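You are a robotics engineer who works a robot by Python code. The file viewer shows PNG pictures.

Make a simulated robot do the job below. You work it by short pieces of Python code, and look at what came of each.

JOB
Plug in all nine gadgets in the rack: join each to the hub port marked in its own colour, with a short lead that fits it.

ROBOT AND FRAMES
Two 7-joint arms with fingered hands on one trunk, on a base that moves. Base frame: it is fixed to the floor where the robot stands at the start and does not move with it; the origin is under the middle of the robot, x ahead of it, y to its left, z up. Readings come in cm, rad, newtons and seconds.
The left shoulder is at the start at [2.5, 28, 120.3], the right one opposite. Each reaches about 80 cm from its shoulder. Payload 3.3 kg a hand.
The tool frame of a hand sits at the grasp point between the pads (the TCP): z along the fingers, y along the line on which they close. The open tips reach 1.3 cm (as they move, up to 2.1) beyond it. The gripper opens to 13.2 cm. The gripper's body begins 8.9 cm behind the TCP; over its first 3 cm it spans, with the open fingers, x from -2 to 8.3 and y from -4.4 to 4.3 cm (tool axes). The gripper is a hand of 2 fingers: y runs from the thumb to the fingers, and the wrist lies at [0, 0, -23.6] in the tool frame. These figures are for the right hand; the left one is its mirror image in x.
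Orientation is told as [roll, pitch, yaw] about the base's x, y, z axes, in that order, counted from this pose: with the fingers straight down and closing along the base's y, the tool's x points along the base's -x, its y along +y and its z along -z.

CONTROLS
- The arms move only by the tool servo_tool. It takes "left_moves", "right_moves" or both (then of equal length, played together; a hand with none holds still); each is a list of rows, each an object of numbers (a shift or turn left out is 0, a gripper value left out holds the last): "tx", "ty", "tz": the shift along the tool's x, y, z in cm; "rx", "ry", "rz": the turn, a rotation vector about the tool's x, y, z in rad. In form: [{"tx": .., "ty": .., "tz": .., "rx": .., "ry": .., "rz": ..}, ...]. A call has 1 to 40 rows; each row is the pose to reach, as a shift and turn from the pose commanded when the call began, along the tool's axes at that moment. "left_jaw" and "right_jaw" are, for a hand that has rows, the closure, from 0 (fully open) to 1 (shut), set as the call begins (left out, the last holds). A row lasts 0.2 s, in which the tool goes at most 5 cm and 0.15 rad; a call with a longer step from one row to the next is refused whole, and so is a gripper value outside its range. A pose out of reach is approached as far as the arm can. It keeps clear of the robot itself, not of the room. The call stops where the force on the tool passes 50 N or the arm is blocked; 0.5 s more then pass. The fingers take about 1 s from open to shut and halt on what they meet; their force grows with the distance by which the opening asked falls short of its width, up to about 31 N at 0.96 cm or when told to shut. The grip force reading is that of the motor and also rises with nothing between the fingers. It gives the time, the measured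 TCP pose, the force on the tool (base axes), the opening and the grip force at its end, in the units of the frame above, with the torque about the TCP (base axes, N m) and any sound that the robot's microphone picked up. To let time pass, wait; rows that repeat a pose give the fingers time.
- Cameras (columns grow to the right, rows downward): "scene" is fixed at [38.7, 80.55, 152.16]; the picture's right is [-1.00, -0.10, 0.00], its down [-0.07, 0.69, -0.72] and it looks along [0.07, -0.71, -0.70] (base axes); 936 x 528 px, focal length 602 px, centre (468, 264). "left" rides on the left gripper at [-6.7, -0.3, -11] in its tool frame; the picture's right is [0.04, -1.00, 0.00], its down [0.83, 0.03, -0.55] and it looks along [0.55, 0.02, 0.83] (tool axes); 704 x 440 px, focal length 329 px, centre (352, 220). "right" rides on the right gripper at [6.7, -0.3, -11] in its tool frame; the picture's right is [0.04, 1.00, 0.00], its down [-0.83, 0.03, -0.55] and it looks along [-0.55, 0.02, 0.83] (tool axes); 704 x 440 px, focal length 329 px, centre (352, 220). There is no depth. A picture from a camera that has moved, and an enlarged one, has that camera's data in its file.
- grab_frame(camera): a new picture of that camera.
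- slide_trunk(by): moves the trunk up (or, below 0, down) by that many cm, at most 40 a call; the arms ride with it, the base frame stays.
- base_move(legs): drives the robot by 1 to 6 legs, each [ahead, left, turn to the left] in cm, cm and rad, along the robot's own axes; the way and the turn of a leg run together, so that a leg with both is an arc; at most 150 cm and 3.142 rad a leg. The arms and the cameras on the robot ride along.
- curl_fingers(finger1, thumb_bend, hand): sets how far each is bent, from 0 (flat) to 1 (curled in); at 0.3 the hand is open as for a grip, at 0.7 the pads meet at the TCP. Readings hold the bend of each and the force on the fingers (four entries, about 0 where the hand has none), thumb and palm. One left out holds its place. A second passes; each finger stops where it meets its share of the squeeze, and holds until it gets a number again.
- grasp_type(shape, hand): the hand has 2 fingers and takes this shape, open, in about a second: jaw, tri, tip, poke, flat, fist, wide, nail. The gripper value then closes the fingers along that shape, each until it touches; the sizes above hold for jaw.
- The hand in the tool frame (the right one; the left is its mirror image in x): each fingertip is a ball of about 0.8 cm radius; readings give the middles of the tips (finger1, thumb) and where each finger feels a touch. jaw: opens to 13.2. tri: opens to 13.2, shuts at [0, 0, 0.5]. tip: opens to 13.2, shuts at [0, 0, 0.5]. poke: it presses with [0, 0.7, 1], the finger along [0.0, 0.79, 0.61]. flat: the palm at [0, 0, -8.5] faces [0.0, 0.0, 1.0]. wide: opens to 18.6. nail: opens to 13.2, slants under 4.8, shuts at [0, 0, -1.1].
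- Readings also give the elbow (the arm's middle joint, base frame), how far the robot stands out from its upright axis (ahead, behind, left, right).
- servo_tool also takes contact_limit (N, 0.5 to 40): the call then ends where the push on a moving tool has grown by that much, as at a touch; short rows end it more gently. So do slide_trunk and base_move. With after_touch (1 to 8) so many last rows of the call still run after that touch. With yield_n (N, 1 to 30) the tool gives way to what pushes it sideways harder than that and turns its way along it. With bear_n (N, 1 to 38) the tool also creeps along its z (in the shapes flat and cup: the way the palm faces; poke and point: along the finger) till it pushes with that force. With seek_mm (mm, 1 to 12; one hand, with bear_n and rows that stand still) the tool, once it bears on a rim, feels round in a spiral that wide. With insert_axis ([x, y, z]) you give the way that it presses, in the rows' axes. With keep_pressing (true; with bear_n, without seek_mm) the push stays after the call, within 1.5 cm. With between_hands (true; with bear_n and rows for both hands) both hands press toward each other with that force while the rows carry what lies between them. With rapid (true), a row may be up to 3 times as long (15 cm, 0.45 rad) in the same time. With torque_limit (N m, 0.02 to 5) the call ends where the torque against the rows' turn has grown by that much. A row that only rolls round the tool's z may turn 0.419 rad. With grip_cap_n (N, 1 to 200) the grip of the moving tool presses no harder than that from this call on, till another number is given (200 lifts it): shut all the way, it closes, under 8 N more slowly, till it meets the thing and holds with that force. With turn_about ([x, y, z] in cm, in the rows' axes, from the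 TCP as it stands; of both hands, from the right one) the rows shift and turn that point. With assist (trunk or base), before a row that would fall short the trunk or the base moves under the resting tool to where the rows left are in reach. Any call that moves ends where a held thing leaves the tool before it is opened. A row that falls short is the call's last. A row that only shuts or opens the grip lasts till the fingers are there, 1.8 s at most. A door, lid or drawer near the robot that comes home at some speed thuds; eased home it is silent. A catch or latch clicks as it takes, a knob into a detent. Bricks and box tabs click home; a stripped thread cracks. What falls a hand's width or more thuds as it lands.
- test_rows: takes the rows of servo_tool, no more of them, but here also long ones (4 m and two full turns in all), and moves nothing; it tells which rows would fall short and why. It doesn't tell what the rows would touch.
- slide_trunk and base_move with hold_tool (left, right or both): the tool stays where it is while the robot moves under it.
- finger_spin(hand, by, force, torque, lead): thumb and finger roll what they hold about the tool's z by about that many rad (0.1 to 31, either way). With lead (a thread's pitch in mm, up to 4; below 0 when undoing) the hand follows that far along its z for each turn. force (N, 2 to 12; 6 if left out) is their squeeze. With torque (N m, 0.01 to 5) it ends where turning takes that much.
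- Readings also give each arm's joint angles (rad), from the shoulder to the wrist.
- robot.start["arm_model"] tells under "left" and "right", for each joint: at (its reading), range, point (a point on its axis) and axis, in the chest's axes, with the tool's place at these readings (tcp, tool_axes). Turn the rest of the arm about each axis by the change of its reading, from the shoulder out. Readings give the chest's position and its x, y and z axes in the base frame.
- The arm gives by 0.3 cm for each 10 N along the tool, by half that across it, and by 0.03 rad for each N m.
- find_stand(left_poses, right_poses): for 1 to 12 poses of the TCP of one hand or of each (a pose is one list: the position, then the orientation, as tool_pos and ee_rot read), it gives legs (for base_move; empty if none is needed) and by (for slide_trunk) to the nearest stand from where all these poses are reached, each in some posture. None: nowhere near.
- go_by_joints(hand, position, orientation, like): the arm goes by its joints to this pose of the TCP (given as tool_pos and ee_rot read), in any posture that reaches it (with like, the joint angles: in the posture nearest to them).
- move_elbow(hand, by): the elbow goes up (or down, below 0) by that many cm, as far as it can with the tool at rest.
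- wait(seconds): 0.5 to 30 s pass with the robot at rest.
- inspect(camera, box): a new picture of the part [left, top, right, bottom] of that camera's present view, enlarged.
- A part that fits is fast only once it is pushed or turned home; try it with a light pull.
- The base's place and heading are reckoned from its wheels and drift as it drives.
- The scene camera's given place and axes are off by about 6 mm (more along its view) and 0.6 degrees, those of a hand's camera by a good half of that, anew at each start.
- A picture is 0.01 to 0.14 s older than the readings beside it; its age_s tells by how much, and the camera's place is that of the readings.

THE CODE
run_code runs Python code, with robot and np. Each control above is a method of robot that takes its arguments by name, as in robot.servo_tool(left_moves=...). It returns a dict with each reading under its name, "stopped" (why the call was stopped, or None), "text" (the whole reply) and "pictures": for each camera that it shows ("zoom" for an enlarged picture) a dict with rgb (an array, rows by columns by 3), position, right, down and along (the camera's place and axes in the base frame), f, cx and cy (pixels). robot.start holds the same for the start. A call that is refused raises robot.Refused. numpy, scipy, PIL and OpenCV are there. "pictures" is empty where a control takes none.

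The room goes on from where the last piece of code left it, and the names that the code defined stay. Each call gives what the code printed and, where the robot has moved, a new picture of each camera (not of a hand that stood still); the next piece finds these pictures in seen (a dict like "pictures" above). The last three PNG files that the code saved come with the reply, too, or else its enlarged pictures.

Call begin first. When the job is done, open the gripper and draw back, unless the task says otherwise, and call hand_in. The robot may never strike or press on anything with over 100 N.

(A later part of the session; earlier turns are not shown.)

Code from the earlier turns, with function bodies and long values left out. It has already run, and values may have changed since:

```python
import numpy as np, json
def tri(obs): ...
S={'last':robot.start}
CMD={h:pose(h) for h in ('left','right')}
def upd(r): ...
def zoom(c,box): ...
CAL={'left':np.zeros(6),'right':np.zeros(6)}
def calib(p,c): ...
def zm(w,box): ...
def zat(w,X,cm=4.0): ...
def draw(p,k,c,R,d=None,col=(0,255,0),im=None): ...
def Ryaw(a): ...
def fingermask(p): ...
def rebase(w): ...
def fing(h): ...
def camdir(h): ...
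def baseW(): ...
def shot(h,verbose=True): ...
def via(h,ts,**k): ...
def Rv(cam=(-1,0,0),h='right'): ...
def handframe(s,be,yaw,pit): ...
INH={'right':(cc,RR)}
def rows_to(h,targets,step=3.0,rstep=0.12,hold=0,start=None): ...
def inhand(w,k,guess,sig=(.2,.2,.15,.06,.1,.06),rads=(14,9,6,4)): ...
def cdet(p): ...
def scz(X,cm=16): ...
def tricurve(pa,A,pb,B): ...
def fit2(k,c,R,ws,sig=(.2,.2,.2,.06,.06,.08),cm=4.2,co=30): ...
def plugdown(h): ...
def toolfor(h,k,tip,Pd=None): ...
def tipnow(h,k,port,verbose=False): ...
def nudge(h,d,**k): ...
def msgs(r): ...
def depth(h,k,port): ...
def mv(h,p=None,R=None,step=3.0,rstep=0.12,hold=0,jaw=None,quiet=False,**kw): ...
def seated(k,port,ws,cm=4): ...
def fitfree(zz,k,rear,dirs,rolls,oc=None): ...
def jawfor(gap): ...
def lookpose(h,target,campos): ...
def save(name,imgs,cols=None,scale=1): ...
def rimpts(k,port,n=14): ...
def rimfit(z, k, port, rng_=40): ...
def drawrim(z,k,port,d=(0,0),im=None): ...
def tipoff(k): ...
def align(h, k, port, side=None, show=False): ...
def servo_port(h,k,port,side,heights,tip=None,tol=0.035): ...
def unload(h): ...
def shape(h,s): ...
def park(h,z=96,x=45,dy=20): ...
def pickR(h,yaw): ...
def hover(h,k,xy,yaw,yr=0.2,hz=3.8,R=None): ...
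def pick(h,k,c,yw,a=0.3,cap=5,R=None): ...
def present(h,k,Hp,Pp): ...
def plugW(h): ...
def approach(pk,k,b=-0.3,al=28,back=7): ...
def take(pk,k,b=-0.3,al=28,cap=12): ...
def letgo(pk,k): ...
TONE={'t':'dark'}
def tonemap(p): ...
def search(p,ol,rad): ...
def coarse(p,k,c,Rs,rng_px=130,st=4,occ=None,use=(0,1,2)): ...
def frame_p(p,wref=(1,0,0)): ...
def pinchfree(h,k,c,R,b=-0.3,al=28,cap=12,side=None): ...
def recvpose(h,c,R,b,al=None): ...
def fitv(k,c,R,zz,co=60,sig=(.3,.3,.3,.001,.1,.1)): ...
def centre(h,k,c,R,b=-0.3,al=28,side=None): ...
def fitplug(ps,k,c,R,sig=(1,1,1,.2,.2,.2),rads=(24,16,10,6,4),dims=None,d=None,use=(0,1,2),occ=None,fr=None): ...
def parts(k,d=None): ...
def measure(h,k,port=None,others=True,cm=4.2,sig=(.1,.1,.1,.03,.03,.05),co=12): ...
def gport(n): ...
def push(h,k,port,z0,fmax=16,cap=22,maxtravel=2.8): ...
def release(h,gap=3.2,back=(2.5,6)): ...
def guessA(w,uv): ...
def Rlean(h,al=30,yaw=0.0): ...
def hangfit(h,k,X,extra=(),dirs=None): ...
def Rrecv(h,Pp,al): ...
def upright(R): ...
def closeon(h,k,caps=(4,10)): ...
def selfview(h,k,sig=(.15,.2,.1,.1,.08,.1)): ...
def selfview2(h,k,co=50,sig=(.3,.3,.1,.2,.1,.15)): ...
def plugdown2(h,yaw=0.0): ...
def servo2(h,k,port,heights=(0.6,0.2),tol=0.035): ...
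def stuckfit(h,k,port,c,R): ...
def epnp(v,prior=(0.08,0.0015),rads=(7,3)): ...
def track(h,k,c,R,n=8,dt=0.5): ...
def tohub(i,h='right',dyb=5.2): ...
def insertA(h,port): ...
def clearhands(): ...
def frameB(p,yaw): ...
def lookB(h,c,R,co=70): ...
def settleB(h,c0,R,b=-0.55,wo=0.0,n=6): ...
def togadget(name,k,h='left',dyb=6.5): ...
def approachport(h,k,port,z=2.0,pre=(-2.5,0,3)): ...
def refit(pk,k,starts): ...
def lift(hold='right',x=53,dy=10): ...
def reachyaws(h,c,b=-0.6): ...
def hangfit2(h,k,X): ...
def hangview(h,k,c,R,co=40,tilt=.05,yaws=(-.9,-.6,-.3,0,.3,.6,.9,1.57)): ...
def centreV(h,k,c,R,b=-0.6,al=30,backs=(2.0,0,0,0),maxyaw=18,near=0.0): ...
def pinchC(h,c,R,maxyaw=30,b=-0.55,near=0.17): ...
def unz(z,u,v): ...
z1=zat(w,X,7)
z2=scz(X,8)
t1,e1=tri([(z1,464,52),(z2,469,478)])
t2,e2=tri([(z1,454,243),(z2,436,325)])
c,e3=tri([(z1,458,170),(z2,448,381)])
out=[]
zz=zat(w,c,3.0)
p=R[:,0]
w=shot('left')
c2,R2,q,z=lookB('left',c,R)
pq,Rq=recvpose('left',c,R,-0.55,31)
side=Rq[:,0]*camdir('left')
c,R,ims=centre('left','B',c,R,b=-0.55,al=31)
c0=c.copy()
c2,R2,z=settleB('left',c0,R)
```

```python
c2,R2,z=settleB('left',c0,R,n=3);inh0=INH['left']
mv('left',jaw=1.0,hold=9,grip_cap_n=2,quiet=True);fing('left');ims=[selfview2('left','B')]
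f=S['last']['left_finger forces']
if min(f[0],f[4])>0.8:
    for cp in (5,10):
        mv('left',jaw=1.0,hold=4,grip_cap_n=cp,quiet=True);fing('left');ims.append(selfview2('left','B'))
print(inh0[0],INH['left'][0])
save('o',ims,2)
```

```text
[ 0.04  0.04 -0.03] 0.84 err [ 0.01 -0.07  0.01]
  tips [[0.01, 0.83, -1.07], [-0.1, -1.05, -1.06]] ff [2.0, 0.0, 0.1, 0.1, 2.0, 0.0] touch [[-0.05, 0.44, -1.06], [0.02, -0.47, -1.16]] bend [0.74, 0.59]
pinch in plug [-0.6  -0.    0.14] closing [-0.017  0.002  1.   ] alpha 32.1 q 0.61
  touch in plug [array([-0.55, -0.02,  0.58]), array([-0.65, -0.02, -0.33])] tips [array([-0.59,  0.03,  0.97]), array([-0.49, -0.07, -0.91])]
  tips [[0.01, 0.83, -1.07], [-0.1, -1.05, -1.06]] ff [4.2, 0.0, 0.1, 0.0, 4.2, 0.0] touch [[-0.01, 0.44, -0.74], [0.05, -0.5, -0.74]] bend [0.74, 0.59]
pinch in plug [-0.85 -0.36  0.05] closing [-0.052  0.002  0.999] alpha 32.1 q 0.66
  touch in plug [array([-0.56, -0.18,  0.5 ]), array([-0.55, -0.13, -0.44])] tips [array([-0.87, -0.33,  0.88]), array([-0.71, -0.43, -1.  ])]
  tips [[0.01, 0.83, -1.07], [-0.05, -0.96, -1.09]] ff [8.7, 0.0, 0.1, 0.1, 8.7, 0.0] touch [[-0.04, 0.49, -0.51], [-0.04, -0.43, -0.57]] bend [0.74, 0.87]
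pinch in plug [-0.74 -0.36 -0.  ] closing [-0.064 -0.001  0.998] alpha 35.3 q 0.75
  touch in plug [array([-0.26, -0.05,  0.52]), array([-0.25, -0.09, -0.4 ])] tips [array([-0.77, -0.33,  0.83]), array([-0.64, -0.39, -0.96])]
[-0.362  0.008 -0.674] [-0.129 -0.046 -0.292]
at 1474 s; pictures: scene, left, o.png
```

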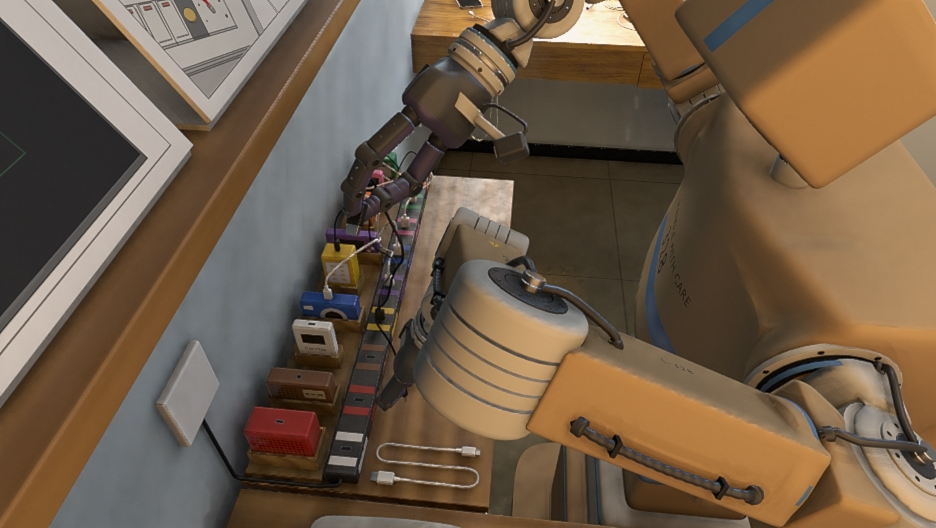

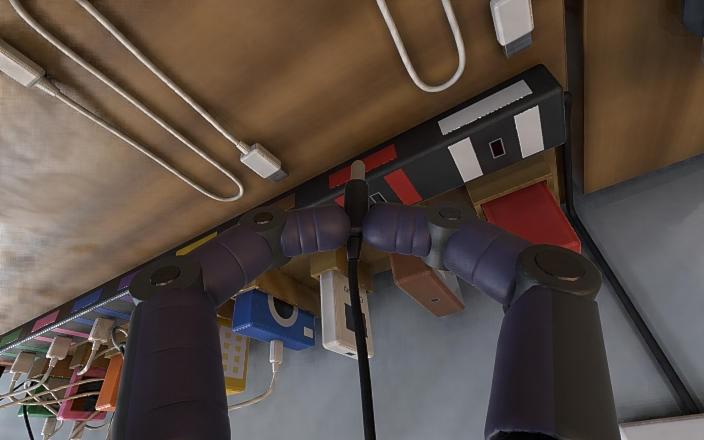

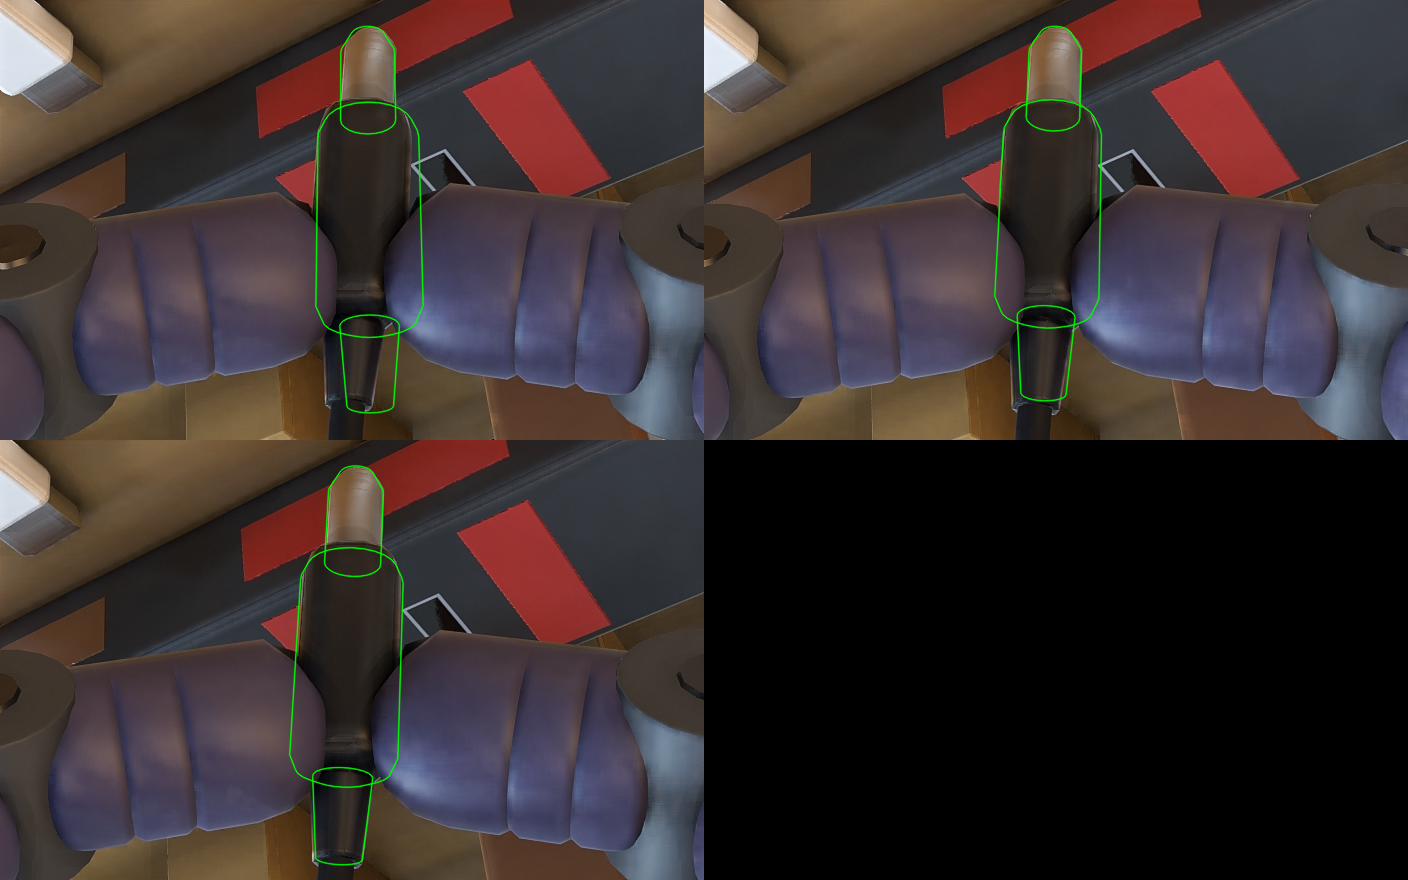

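```python
INH['left']=inh0
port,ims=togadget('brown','B')
save('o',ims,2)
```

```text
tips [[-0.04, 1.02, 0.55], [-0.02, -0.87, 0.48]] ff [11.9, 0.1, 0.0, 0.1, 12.0, 0.1] touch [[-0.01, 0.52, 0.48], [-0.03, -0.27, 0.56]] bend [0.69, 0.7]
  tips [[0.01, 0.83, -1.07], [-0.05, -0.96, -1.09]] ff [8.7, 0.0, 0.0, 0.0, 8.7, 0.0] touch [[-0.13, 0.52, -0.5], [-0.12, -0.55, -0.57]] bend [0.74, 0.87]
base [ 9.824 27.045  0.006]
reloc n 142 d [-0.015  0.183 -0.002] rms 0.19 base [ 9.809 27.239  0.004]
  tips [[-0.04, 1.02, 0.55], [-0.02, -0.87, 0.48]] ff [12.0, 0.1, 0.0, 0.1, 12.0, 0.1] touch [[-0.04, 0.5, 0.59], [0.0, -0.28, 0.49]] bend [0.69, 0.7]
l [60.69 33.95 89.97] [ 0.001  0.594 -3.139] F [-0.4, 0.1, -0.7] M [-0.01, -0.01, 0.0] gap 0.3 gf 10.0 q [ 2.11 -0.03 -2.02  1.66 -1.13 -0.15  1.69]
  tips [[0.01, 0.83, -1.07], [-0.05, -0.96, -1.09]] ff [8.6, 0.1, 0.1, 0.1, 8.7, 0.0] touch [[-0.08, 0.46, -0.52], [-0.06, -0.5, -0.59]] bend [0.74, 0.87]
True
pnp[l] n 53 dx [ 0.11 -0.09  0.01] mrad [ 0.2  2.  -0.2] rms 0.16
pnp[r] n 73 dx [-0.07 -0.13  0.01] mrad [ 0.9 -0.5 -0.3] rms 0.22
fit2 d [ 0.188  0.307 -0.054] rot [-0.     0.062  0.029] q 0.6
pinch in plug [-0.75 -0.22 -0.  ] closing [-0.063  0.003  0.998] alpha 32.1
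tip-port [-7.133  0.241  4.701] axis [ 0.034  0.063 -0.997] w [0.999 0.001 0.034]
at 1495 s; pictures: scene, right, left, o.png
```

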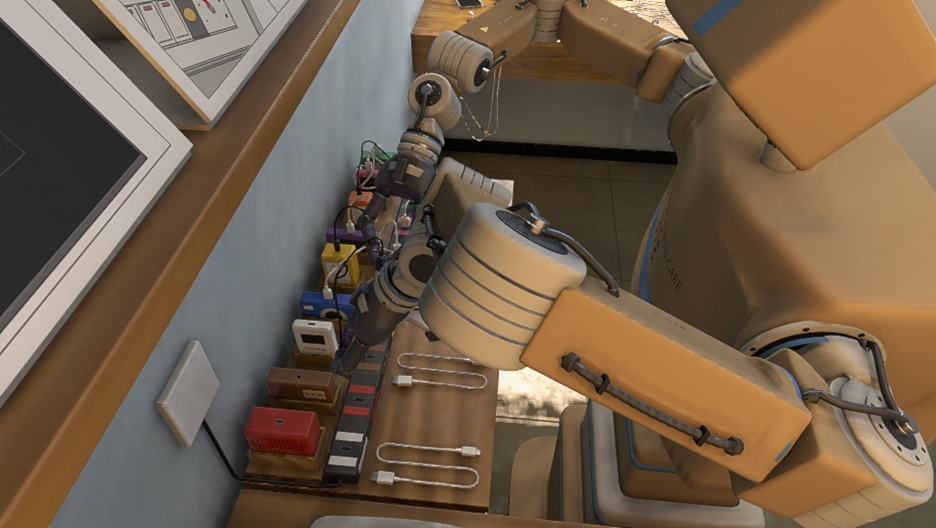

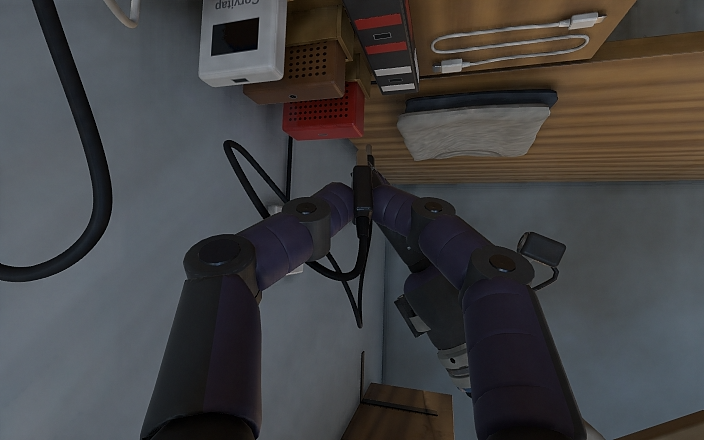

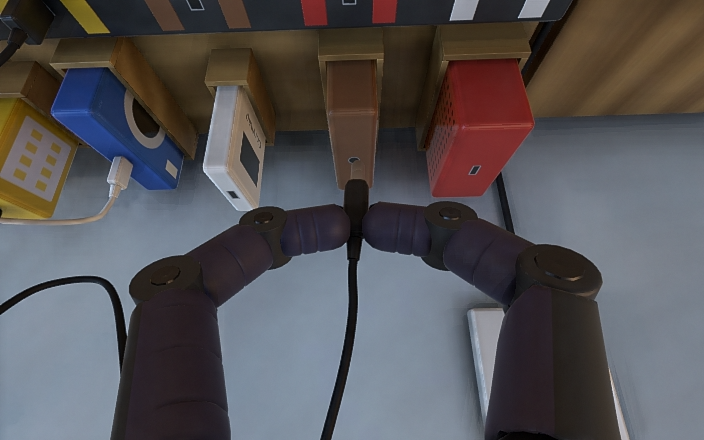

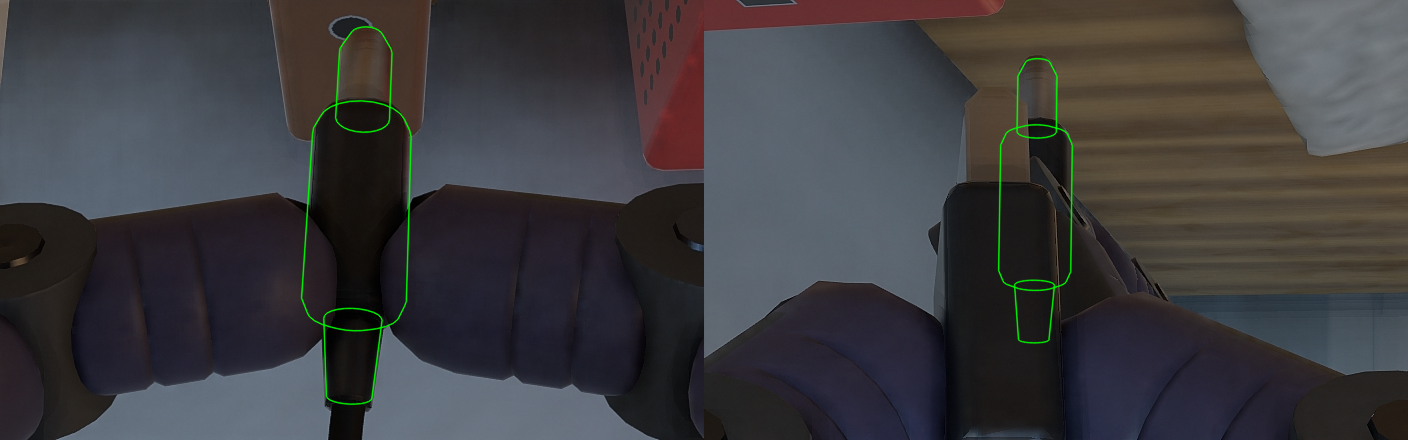

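```python
p,Rq=toolfor('left','B',port+[-1.0,0,2.6],plugdown2('left',0))
print(via('left',[(p,Rq)],step=0.8,rstep=0.06,hold=2,contact_limit=3));fing('left')
tip,ims=measure('left','B',port,sig=(.3,.3,.1,.1,.05,.1),co=24)
save('o',ims,2)
```

```text
l [66.87 33.76 87.62] [ 0.078  0.554 -3.101] F [0.2, 0.5, -0.3] M [-0.01, -0.01, 0.03] gap 0.3 gf 9.8 q [ 1.99 -0.03 -2.08  1.32 -0.98 -0.07  1.42]
True
  tips [[0.01, 0.83, -1.07], [-0.05, -0.96, -1.09]] ff [8.6, 0.0, 0.0, 0.0, 8.7, 0.0] touch [[-0.13, 0.53, -0.51], [-0.09, -0.52, -0.62]] bend [0.74, 0.87]
pnp[l] n 0 dx [0. 0. 0.] mrad [0. 0. 0.] rms 0
pnp[r] n 72 dx [-0.09 -0.06  0.01] mrad [ 2.3 -0.4 -0.5] rms 0.22
fit2 d [0.04  0.055 0.002] rot [-0.     0.002  0.004] q 0.78
pinch in plug [-0.79 -0.27 -0.  ] closing [-0.065  0.003  0.998] alpha 31.9
tip-port [-1.013 -0.128  2.495] axis [ 0.002  0.001 -1.   ] w [ 1.    -0.004  0.002]
at 1498 s; pictures: scene, left, o.png
```

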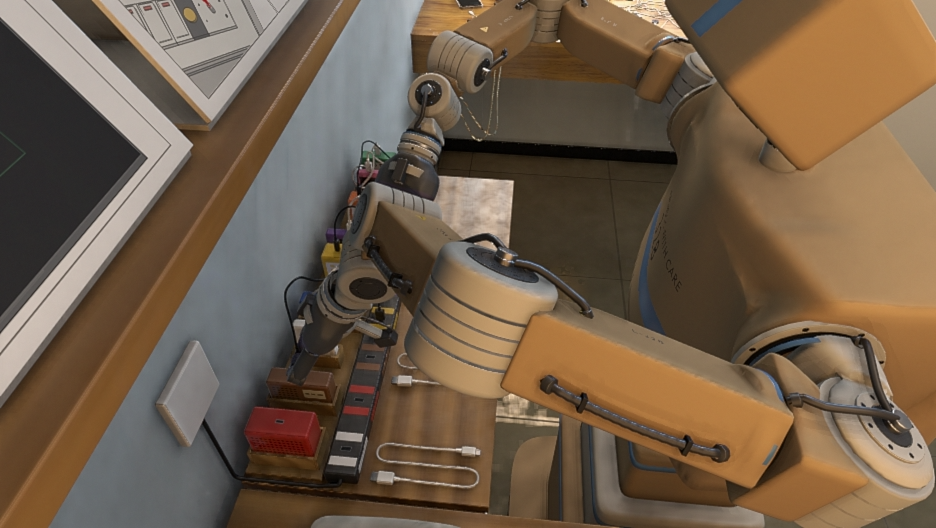

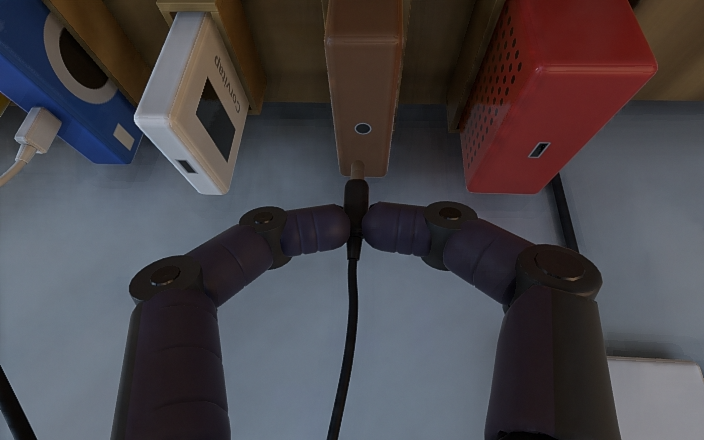

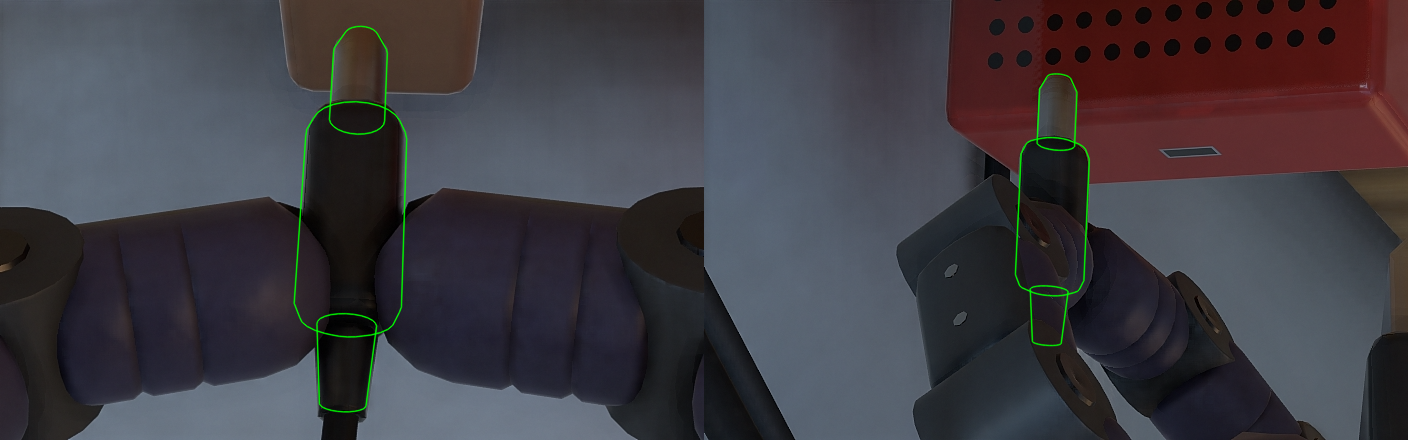

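```python
p,Rq=toolfor('left','B',port+[0,0,1.0],plugdown2('left',0));mv('left',p,Rq,step=0.5,hold=2,contact_limit=3,quiet=True)
tip,ims,ok=servo2('left','B',port);print(ok);fing('left')
save('o',ims,2)
```

```text
tip-port [ 0.01  -0.029  1.001] axis [0.004 0.003] yaw -0.002 | e [-0.02  0.05  0.03] inhand d [0.01 0.   0.  ] rim 0.87 q 0.6 side 0.031 n 0
tip-port [0.07  0.031 0.644] axis [ 0.    -0.004] yaw -0.003 | e [ 0.03 -0.14  0.07] inhand d [ 0.  0. -0.] rim 0.84 q 0.67 side 0.03 n 0
tip-port [-0.111  0.047  0.173] axis [-0.005  0.001] yaw -0.002 | e [-0.08 -0.07 -0.07] inhand d [0.01 0.   0.01] rim 0.64 q 0.89 side 0.026 n 0
tip-port [0.05  0.044 0.202] axis [-0.009  0.006] yaw -0.001 | e [-0.04  0.05 -0.01] inhand d [-0.    0.    0.01] rim 0.71 q 0.86 side 0.028 n 0
tip-port [-0.002 -0.096  0.232] axis [-0.008 -0.003] yaw -0.003 | e [-0.07 -0.03  0.  ] inhand d [ 0.  0. -0.] rim 0.71 q 0.78 side 0.029 n 0
tip-port [0.031 0.04  0.17 ] axis [-0.009 -0.003] yaw -0.002 | e [-0.09  0.01  0.07] inhand d [0. 0. 0.] rim 0.68 q 0.86 side 0.028 n 0
True
  tips [[0.01, 0.83, -1.07], [-0.05, -0.96, -1.09]] ff [8.5, 0.0, 0.1, 0.1, 8.7, 0.0] touch [[-0.14, 0.54, -0.54], [-0.05, -0.53, -0.51]] bend [0.74, 0.87]
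at 1503 s; pictures: scene, left, o.png
```

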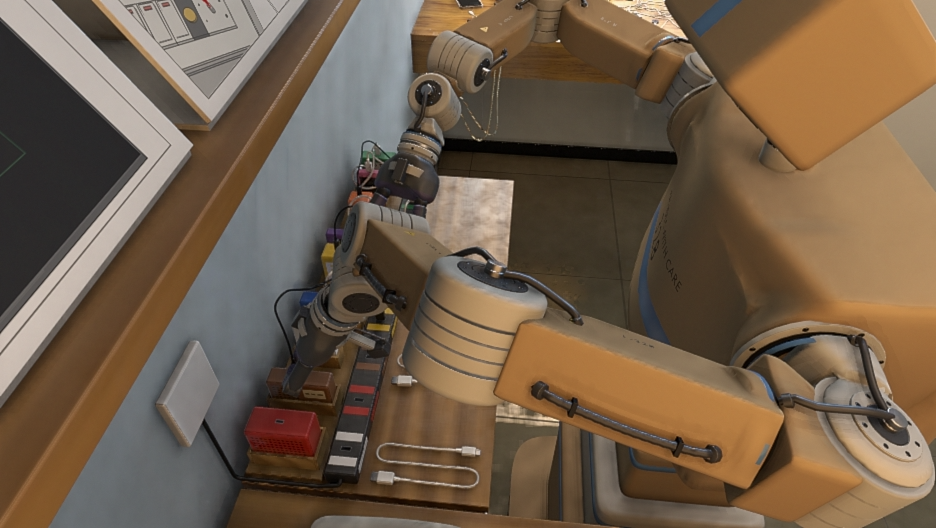

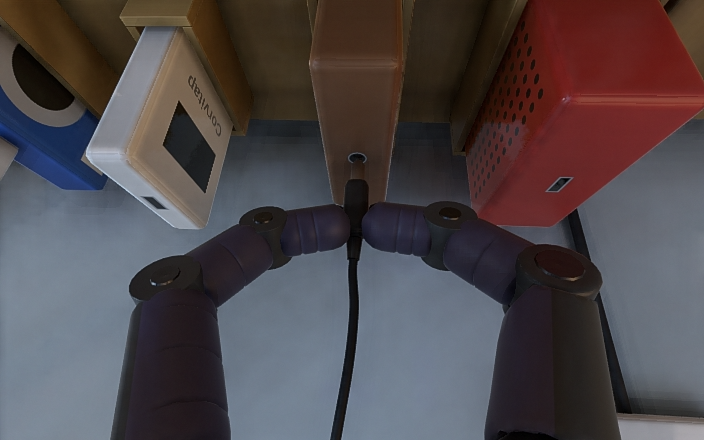

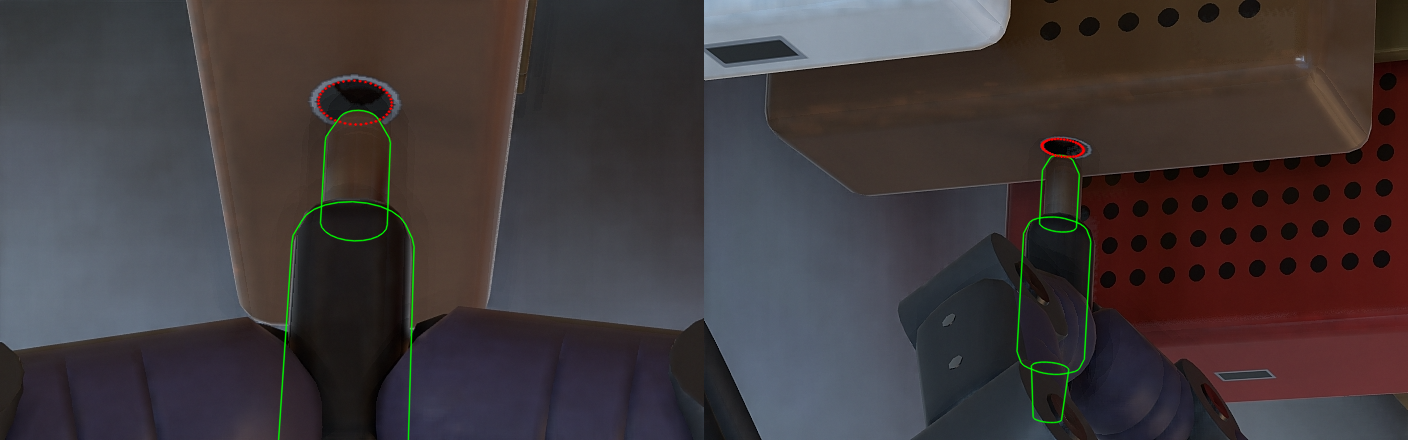

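```python
nudge('left',[-0.06,-0.03,0])
sn=push('left','B',port,tip[2]-port[2],cap=22,maxtravel=2.2);fing('left')
if sn:
    print(release('left',gap=2.2))
ims=seated('B',port,[shot('left',False),shot('right',False)])
save('o',ims,2)
```

```text
>> ['heard: snap']
push ['0.03:0.1', '0.08:1.6', '-0.13:4.1', '-0.40:4.0', '-0.43:7.7', '-0.46:10.1', '-0.91:8.3', '-1.03:10.6'] F [-0.5, 0.7, 10.6] snap True
  tips [[0.01, 1.02, -1.11], [0.01, -0.94, -1.27]] ff [20.4, 0.0, 0.0, 0.1, 21.1, 0.0] touch [[-0.1, 0.44, -0.49], [-0.07, -0.41, -0.47]] bend [0.74, 0.88]
unloaded [0.6, -0.2, -0.2]
l [60.4  34.62 91.41] [ 0.077  0.55  -3.099] F [-0.6, 0.9, -0.9] M [0.01, 0.02, -0.02] gap 2.08 gf 0.0 q [ 2.15  0.06 -1.99  1.7  -1.1  -0.09  1.66]
True
seated gap 0.071 xy [-0.09  0.05] axis [ 0.  0. -1.] q 0.95
at 1517 s; pictures: scene, left, o.png
```

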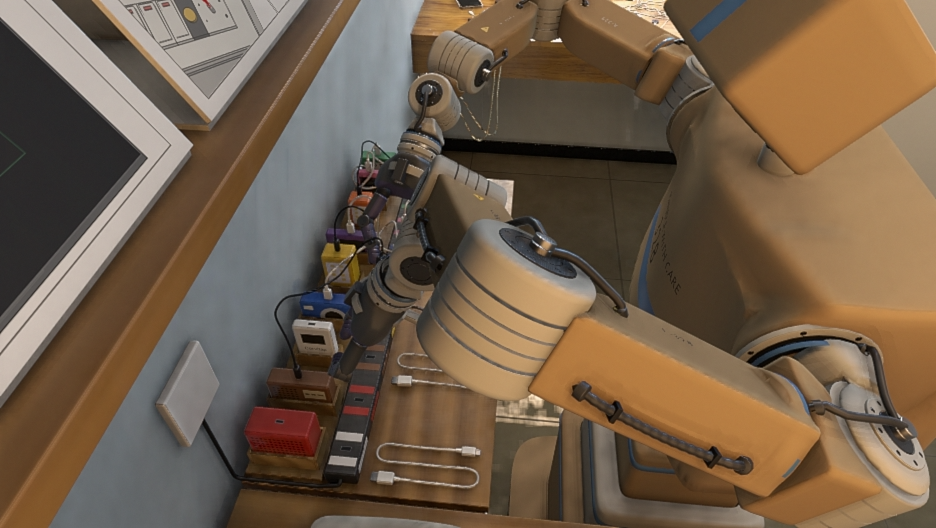

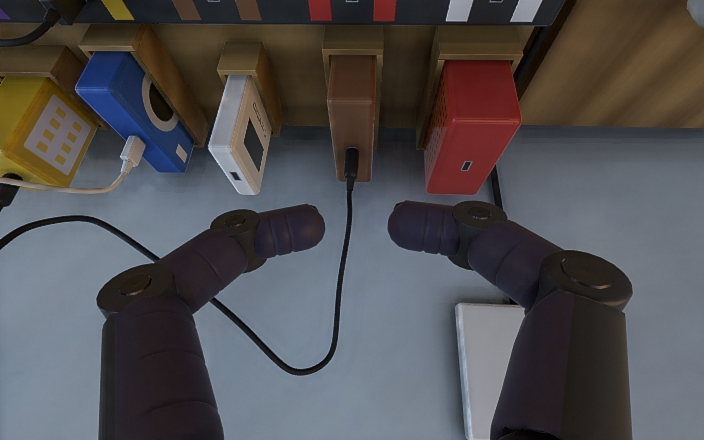

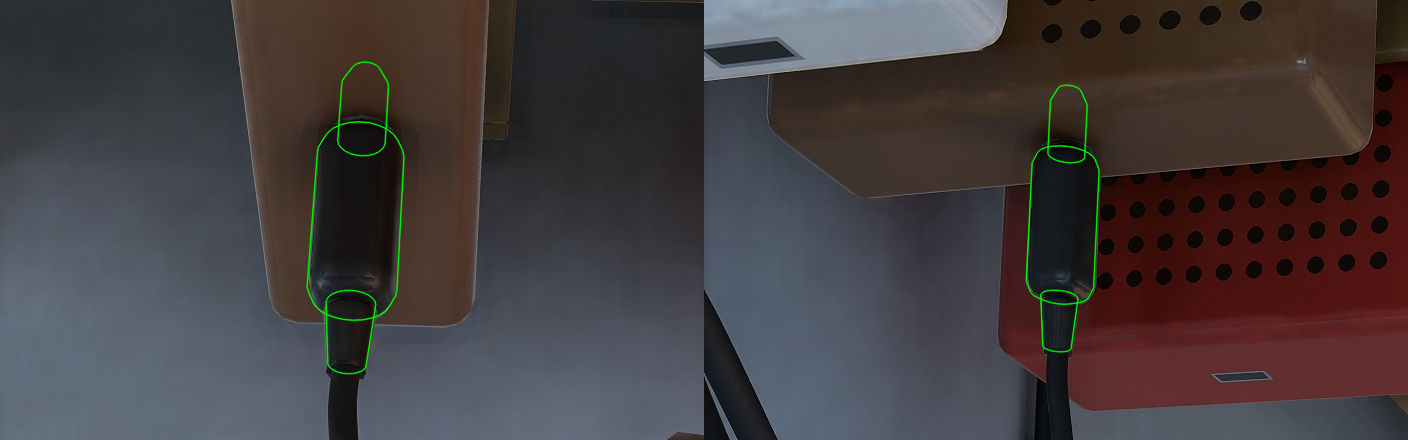

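```python
port=tohub(6,dyb=4.1);print(port, S['last']['stands out'])
```

```text
tips [[-0.04, 1.02, 0.55], [-0.02, -0.87, 0.48]] ff [12.0, 0.0, 0.1, 0.0, 11.9, 0.0] touch [[-0.02, 0.49, 0.49], [0.01, -0.23, 0.52]] bend [0.69, 0.7]
base [10.125 30.575 -0.003]
reloc n 205 d [-0.085 -0.13   0.002] rms 0.19 base [10.039 30.435 -0.001]
True
[59.477 26.187 78.731] [48.2, 30.1, 44.2, 38.0]
at 1528 s; pictures: scene, right, left
```

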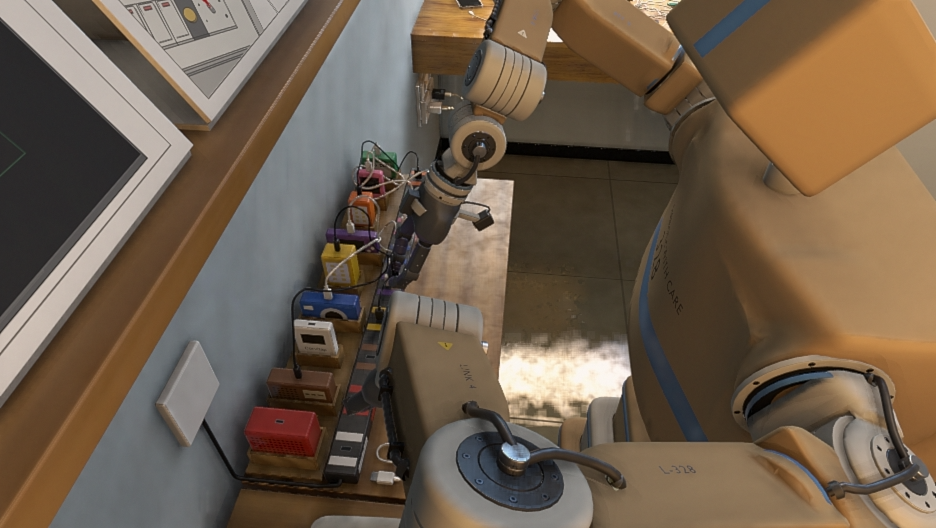

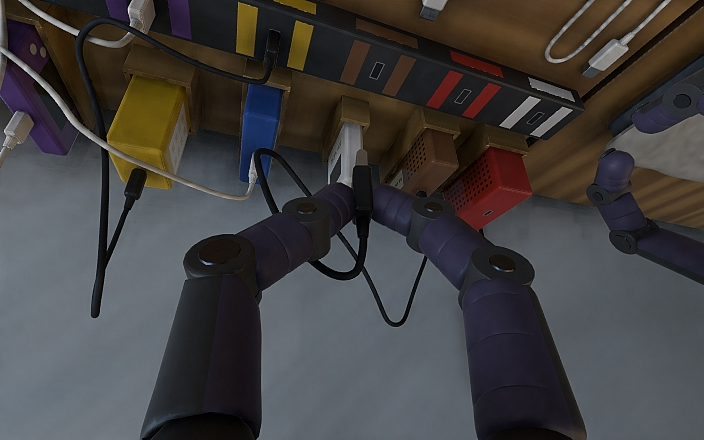

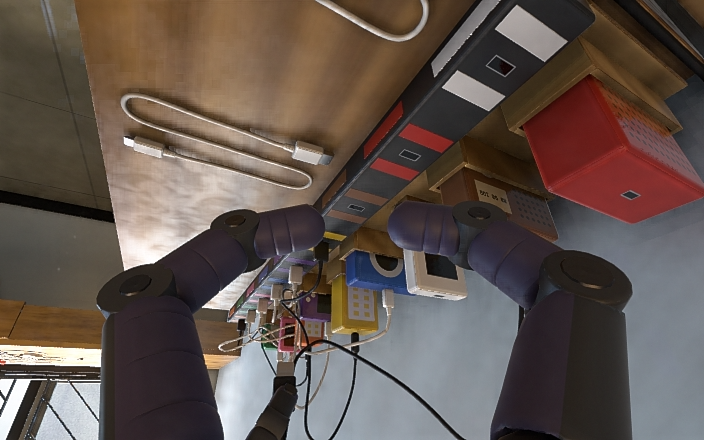

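```python
shape('left','jaw');mv('left',jaw=jawfor(3.2),hold=3,quiet=True)
sn,ims=insertA('right',port);print(sn)
save('o',ims,2)
```

```text
r [59.27 26.21 83.37] [ 0.038 -0.506 -0.008] F [0.1, 0.9, -0.6] M [0.0, -0.02, -0.01] gap 0.17 gf 11.9 q [ 1.92 -0.07 -1.98  1.56 -1.14 -0.22  1.63]
  tips [[-0.04, 1.02, 0.55], [-0.02, -0.87, 0.48]] ff [11.9, 0.0, 0.0, 0.0, 11.9, 0.0] touch [[-0.03, 0.5, 0.52], [0.04, -0.29, 0.51]] bend [0.69, 0.7]
pnp[r] n 139 dx [-0.11  0.02  0.07] mrad [0.6 0.8 0.3] rms 0.19
pnp[l] n 82 dx [ 0.13 -0.05 -0.06] mrad [-0.1 -0.8 -0.1] rms 0.24
fit2 d [ 0.04  -0.036  0.02 ] rot [-0.002  0.001  0.036] q 0.72
pinch in plug [-0.37  0.06 -0.15] closing [-0.037  0.004  0.999] alpha 31.1
tip-port [0.07  0.149 1.968] axis [-0.033 -0.004 -0.999] w [-0.999 -0.008  0.033]
tip-port [0.013 0.08  0.955] axis [-0.002  0.006] yaw 0.026 | e [-0.02 -0.   -0.01] inhand d [-0.   -0.    0.03] rim 0.75 q 0.91 side 0.018 n 127
tip-port [ 0.037 -0.003  0.577] axis [-0.007  0.007] yaw 0.026 | e [-0.   -0.01  0.  ] inhand d [-0.01 -0.    0.03] rim 0.7 q 0.93 side 0.014 n 119
tip-port [-0.025  0.004  0.169] axis [-0.006  0.005] yaw 0.026 | e [ 0.01  0.   -0.03] inhand d [ 0.01 -0.    0.03] rim 0.61 q 0.9 side 0.014 n 105
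  >> ['heard: snap']
push ['0.02:-0.1', '-0.03:1.9', '-0.34:3.0', '-0.43:5.8', '-0.43:9.8', '-0.61:12.8', '-1.05:9.3', '-1.08:12.7'] F [1.4, -0.2, 12.7] snap True
unloaded [2.0, 1.0, -0.9]
r [51.65 25.35 87.76] [ 0.046 -0.537 -0.027] F [-0.2, 0.1, 0.0] M [-0.02, -0.01, 0.01] gap 3.33 gf 0.0 q [ 2.12 -0.08 -1.91  1.96 -1.25 -0.19  2.04]
True
seated gap -0.022 xy [-0.01  0.01] axis [ 0.    0.01 -1.  ] q 0.93
True
at 1554 s; pictures: scene, right, left, o.png
```

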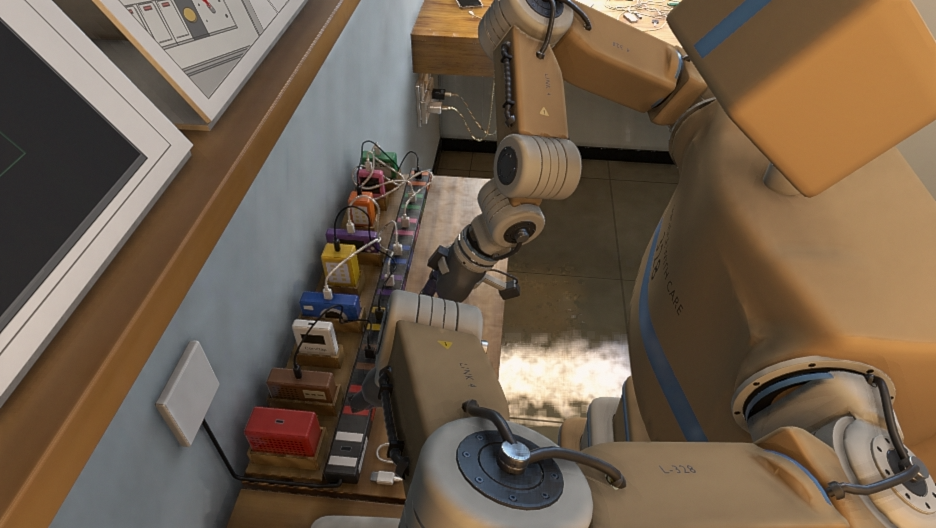

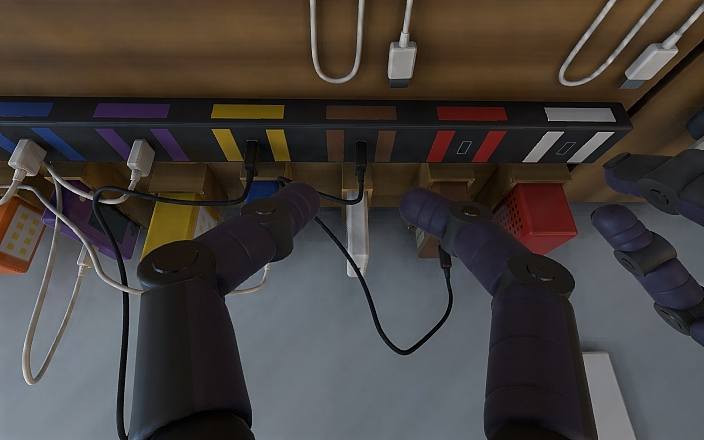

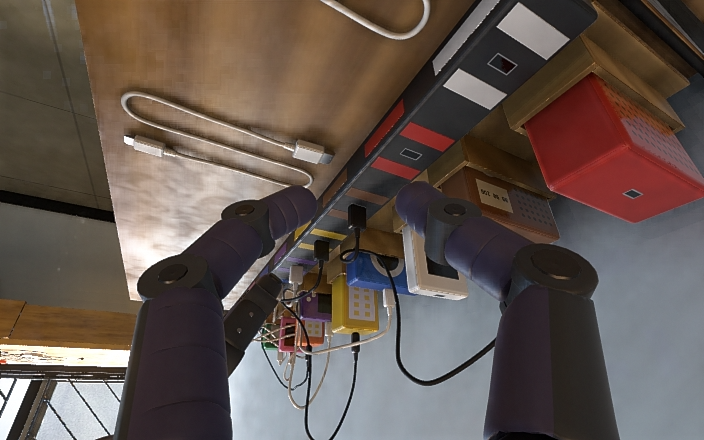

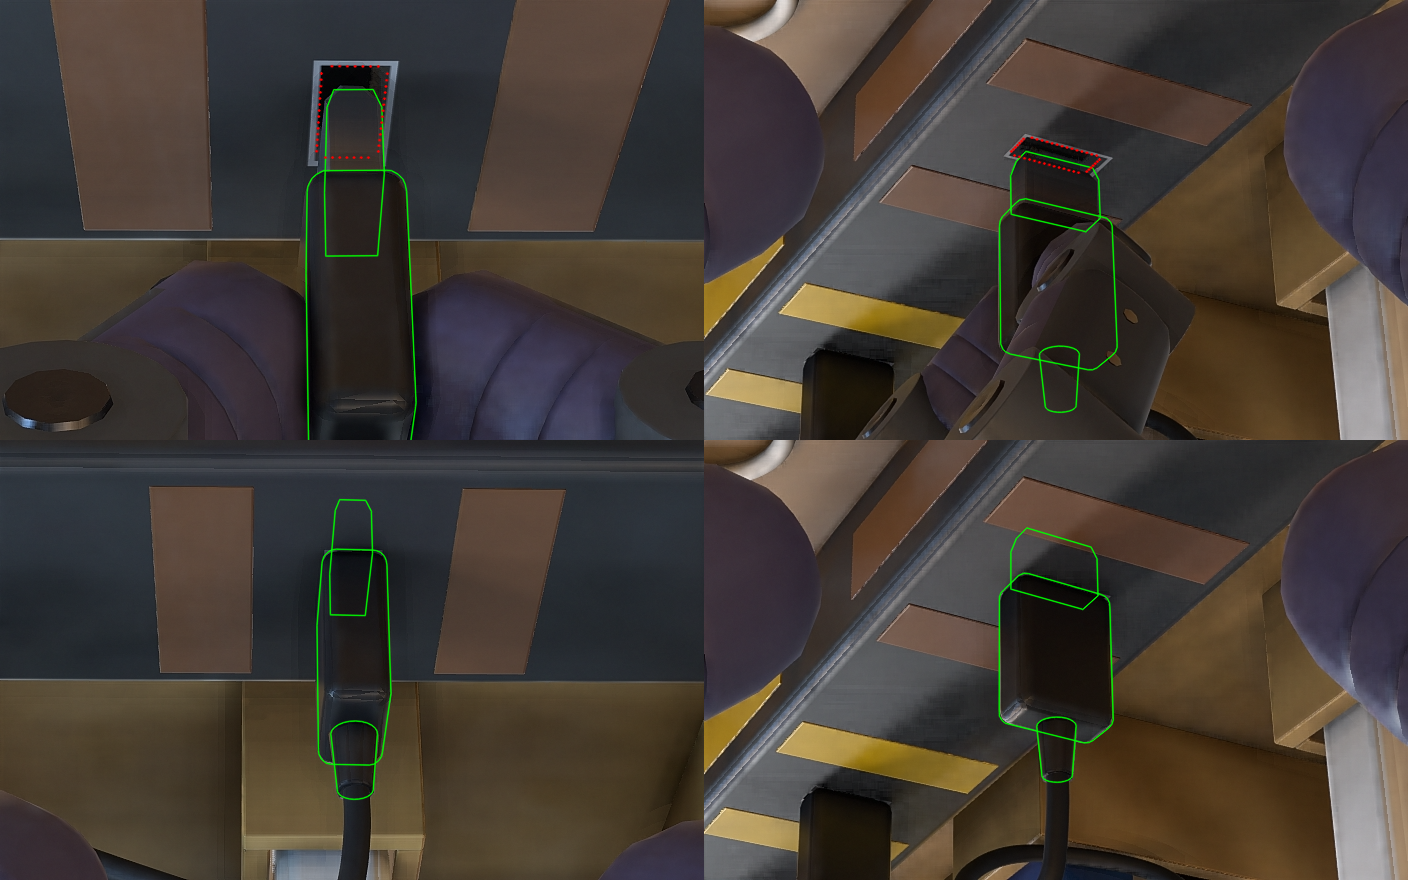

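```python
Pd=plugdown2('right',0)
for dy in (0,1,2,3,3.5,5):
    p,Rq=toolfor('right','A',np.array([59.48,baseW()[1]+dy,77.7]),Pd)
    t=robot.test_rows(right_moves=rows_to('right',[(p+[-3,0,5],Rq),(p,Rq)],step=8,rstep=0.25))['text'];print(dy,t[:300].replace('\n',' | '))
for hd in (0.1,0.15,0.2,0.25):
    b=baseW();Rh=Ryaw(-hd);p,Rq=toolfor('right','A',np.array([59.48,33.89,77.7]),Pd);bb=np.array([b[0],b[1],0])
    p2=Rh@(p-np.array([9,30.3,0]))+bb
    t=robot.test_rows(right_moves=rows_to('right',[(p2+[-3,0,5],Rh@Rq),(p2,Rh@Rq)],step=8,rstep=0.25))['text'];print(hd,t[:200].replace('\n',' | '))
```

```text
0 every row is in reach | right fingertips at the last pose, as now bent (base frame): [[59.2, 32.5, 80.1], [59.2, 27.6, 80.0]]
1 every row is in reach | right fingertips at the last pose, as now bent (base frame): [[59.2, 33.5, 80.1], [59.2, 28.6, 80.0]]
2 every row is in reach | right fingertips at the last pose, as now bent (base frame): [[59.2, 34.5, 80.1], [59.2, 29.6, 80.0]]
3 right hand would fall short: row 2 (row 2: the arm would meet the robot's body; short by 2.3 cm and 0.0 rad; the last pose is in reach with the trunk moved by 15.0 cm; with assist the robot looks for a place from which the rows are in reach) | right fingertips at the last pose, as now bent (base frame
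3.5 right hand would fall short: row 2, 3 (row 2: the arm would meet the robot's body; short by 2.4 cm and 0.0 rad; the last pose is in reach with the trunk moved by -25.0 cm; with assist the robot looks for a place from which the rows are in reach) | right fingertips at the last pose, as now bent (base f
5 right hand would fall short: row 2, 3 (row 2: the arm would meet the robot's body; short by 2.7 cm and 0.0 rad; no clear posture reaches the last pose from here; it does with the base 10.0 cm ahead and 0.0 to the left; it does with the tool turned by [0.157, 0.175, 0.105] rad about the base axes; wi
0.1 every row is in reach | right fingertips at the last pose, as now bent (base frame): [[60.6, 31.0, 80.1], [60.1, 26.1, 80.0]]
0.15 every row is in reach | right fingertips at the last pose, as now bent (base frame): [[60.6, 28.5, 80.1], [59.9, 23.6, 79.9]]
0.2 every row is in reach | right fingertips at the last pose, as now bent (base frame): [[60.5, 25.9, 80.0], [59.5, 21.1, 79.9]]
0.25 every row is in reach | right fingertips at the last pose, as now bent (base frame): [[60.2, 23.4, 80.0], [59.0, 18.7, 79.9]]
at 1554 s; pictures: scene
```

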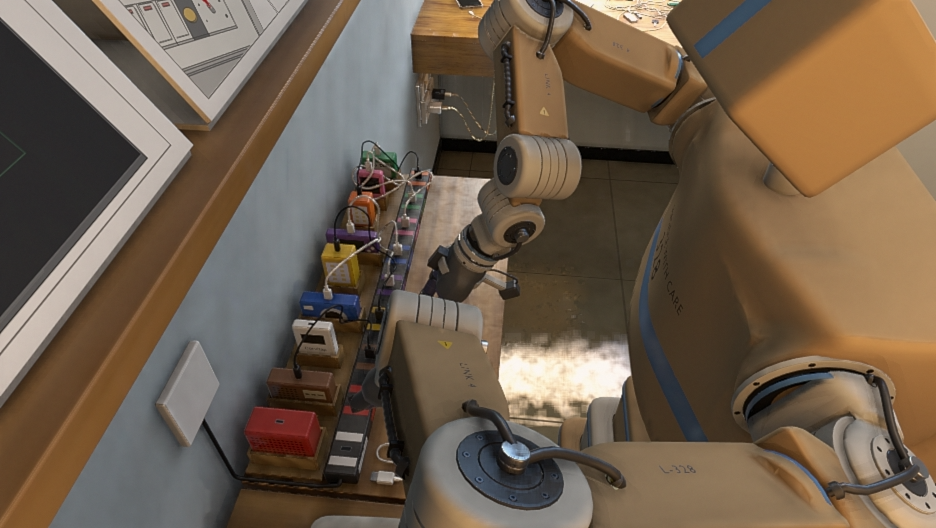

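```python
print(via('right',[(CMD['right'][0]+[-3,-3,5],CMD['right'][1])],quiet=True),park('right'),via('left',[(CMD['left'][0]+[-3,3,5],CMD['left'][1])],quiet=True),park('left',dy=14))
TONE['t']='white'
c,yw,im,z=hover('left','A',(53.7,43.7),0.0,hz=4.5)
print(c,yw);save('o',[im])
```

```text
True True True True
pnp[l] n 52 dx [ 0.04 -0.01  0.06] mrad [0.1 0.2 0.3] rms 0.19
rebase [0.108 0.133 0.122] [ 0.002 -0.001 -0.004]
A [53.764 44.078 76.54 ] yaw 0.0 q 1.0 score 0.043
[53.764 44.078 76.54 ] 0.00020698692864036403
at 1565 s; pictures: scene, right, left, o.png
```

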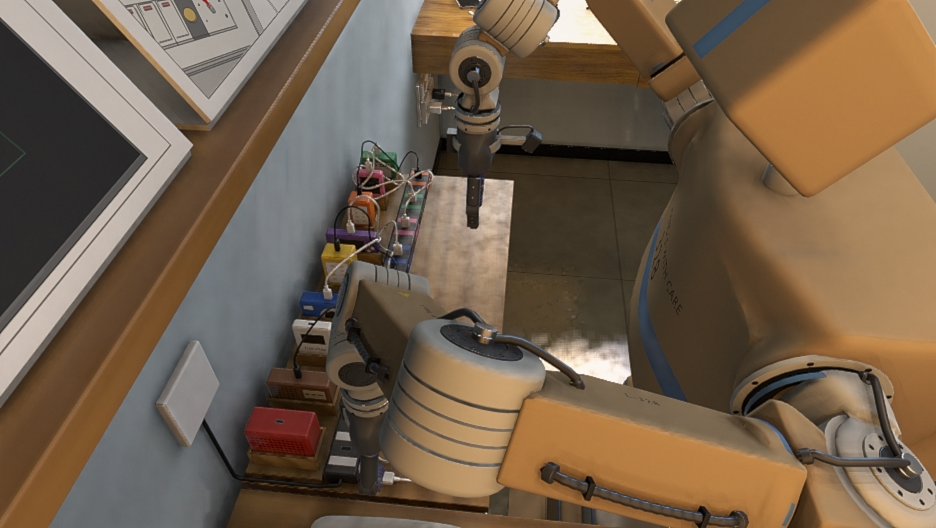

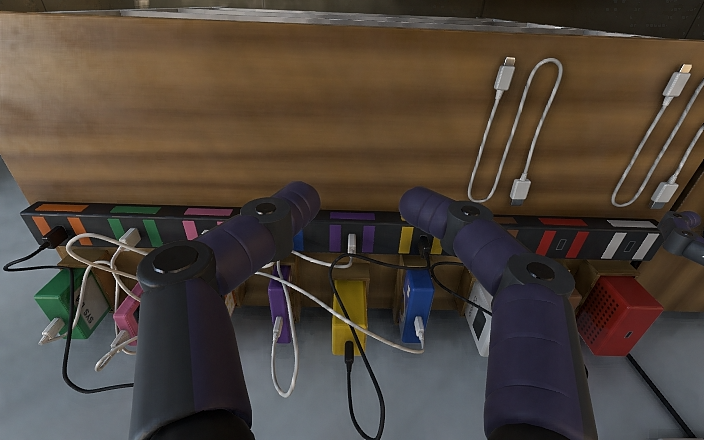

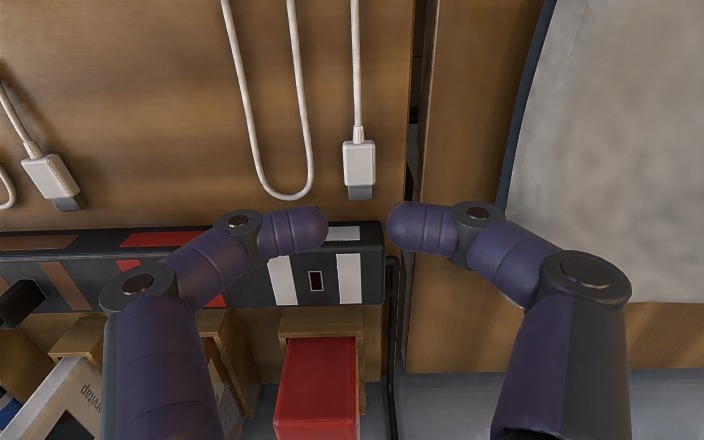

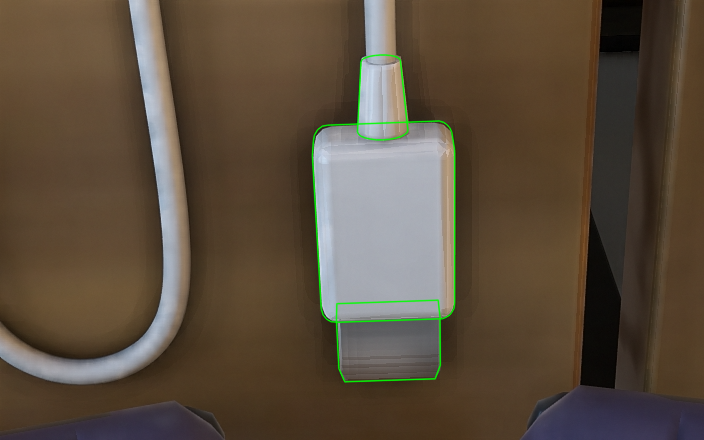

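```python
w=shot('left');z1=zm(w,[360,330,456,390]);z2=calib(zoom('scene',[215,465,295,510]),CAL['scene'])
z3=scz([53.8,45,79],12)
save('o',[z1,z2,z3],2)
print(S['last']['left_fingertips'],S['last']['left_bend'])
```

```text
pnp[l] n 50 dx [ 0.03 -0.01  0.06] mrad [0.2 0.3 0.3] rms 0.19
[[0.0, 1.75, -1.1], [-0.01, -1.9, -1.24]] [0.7, 0.53]
at 1565 s; pictures: o.png
```

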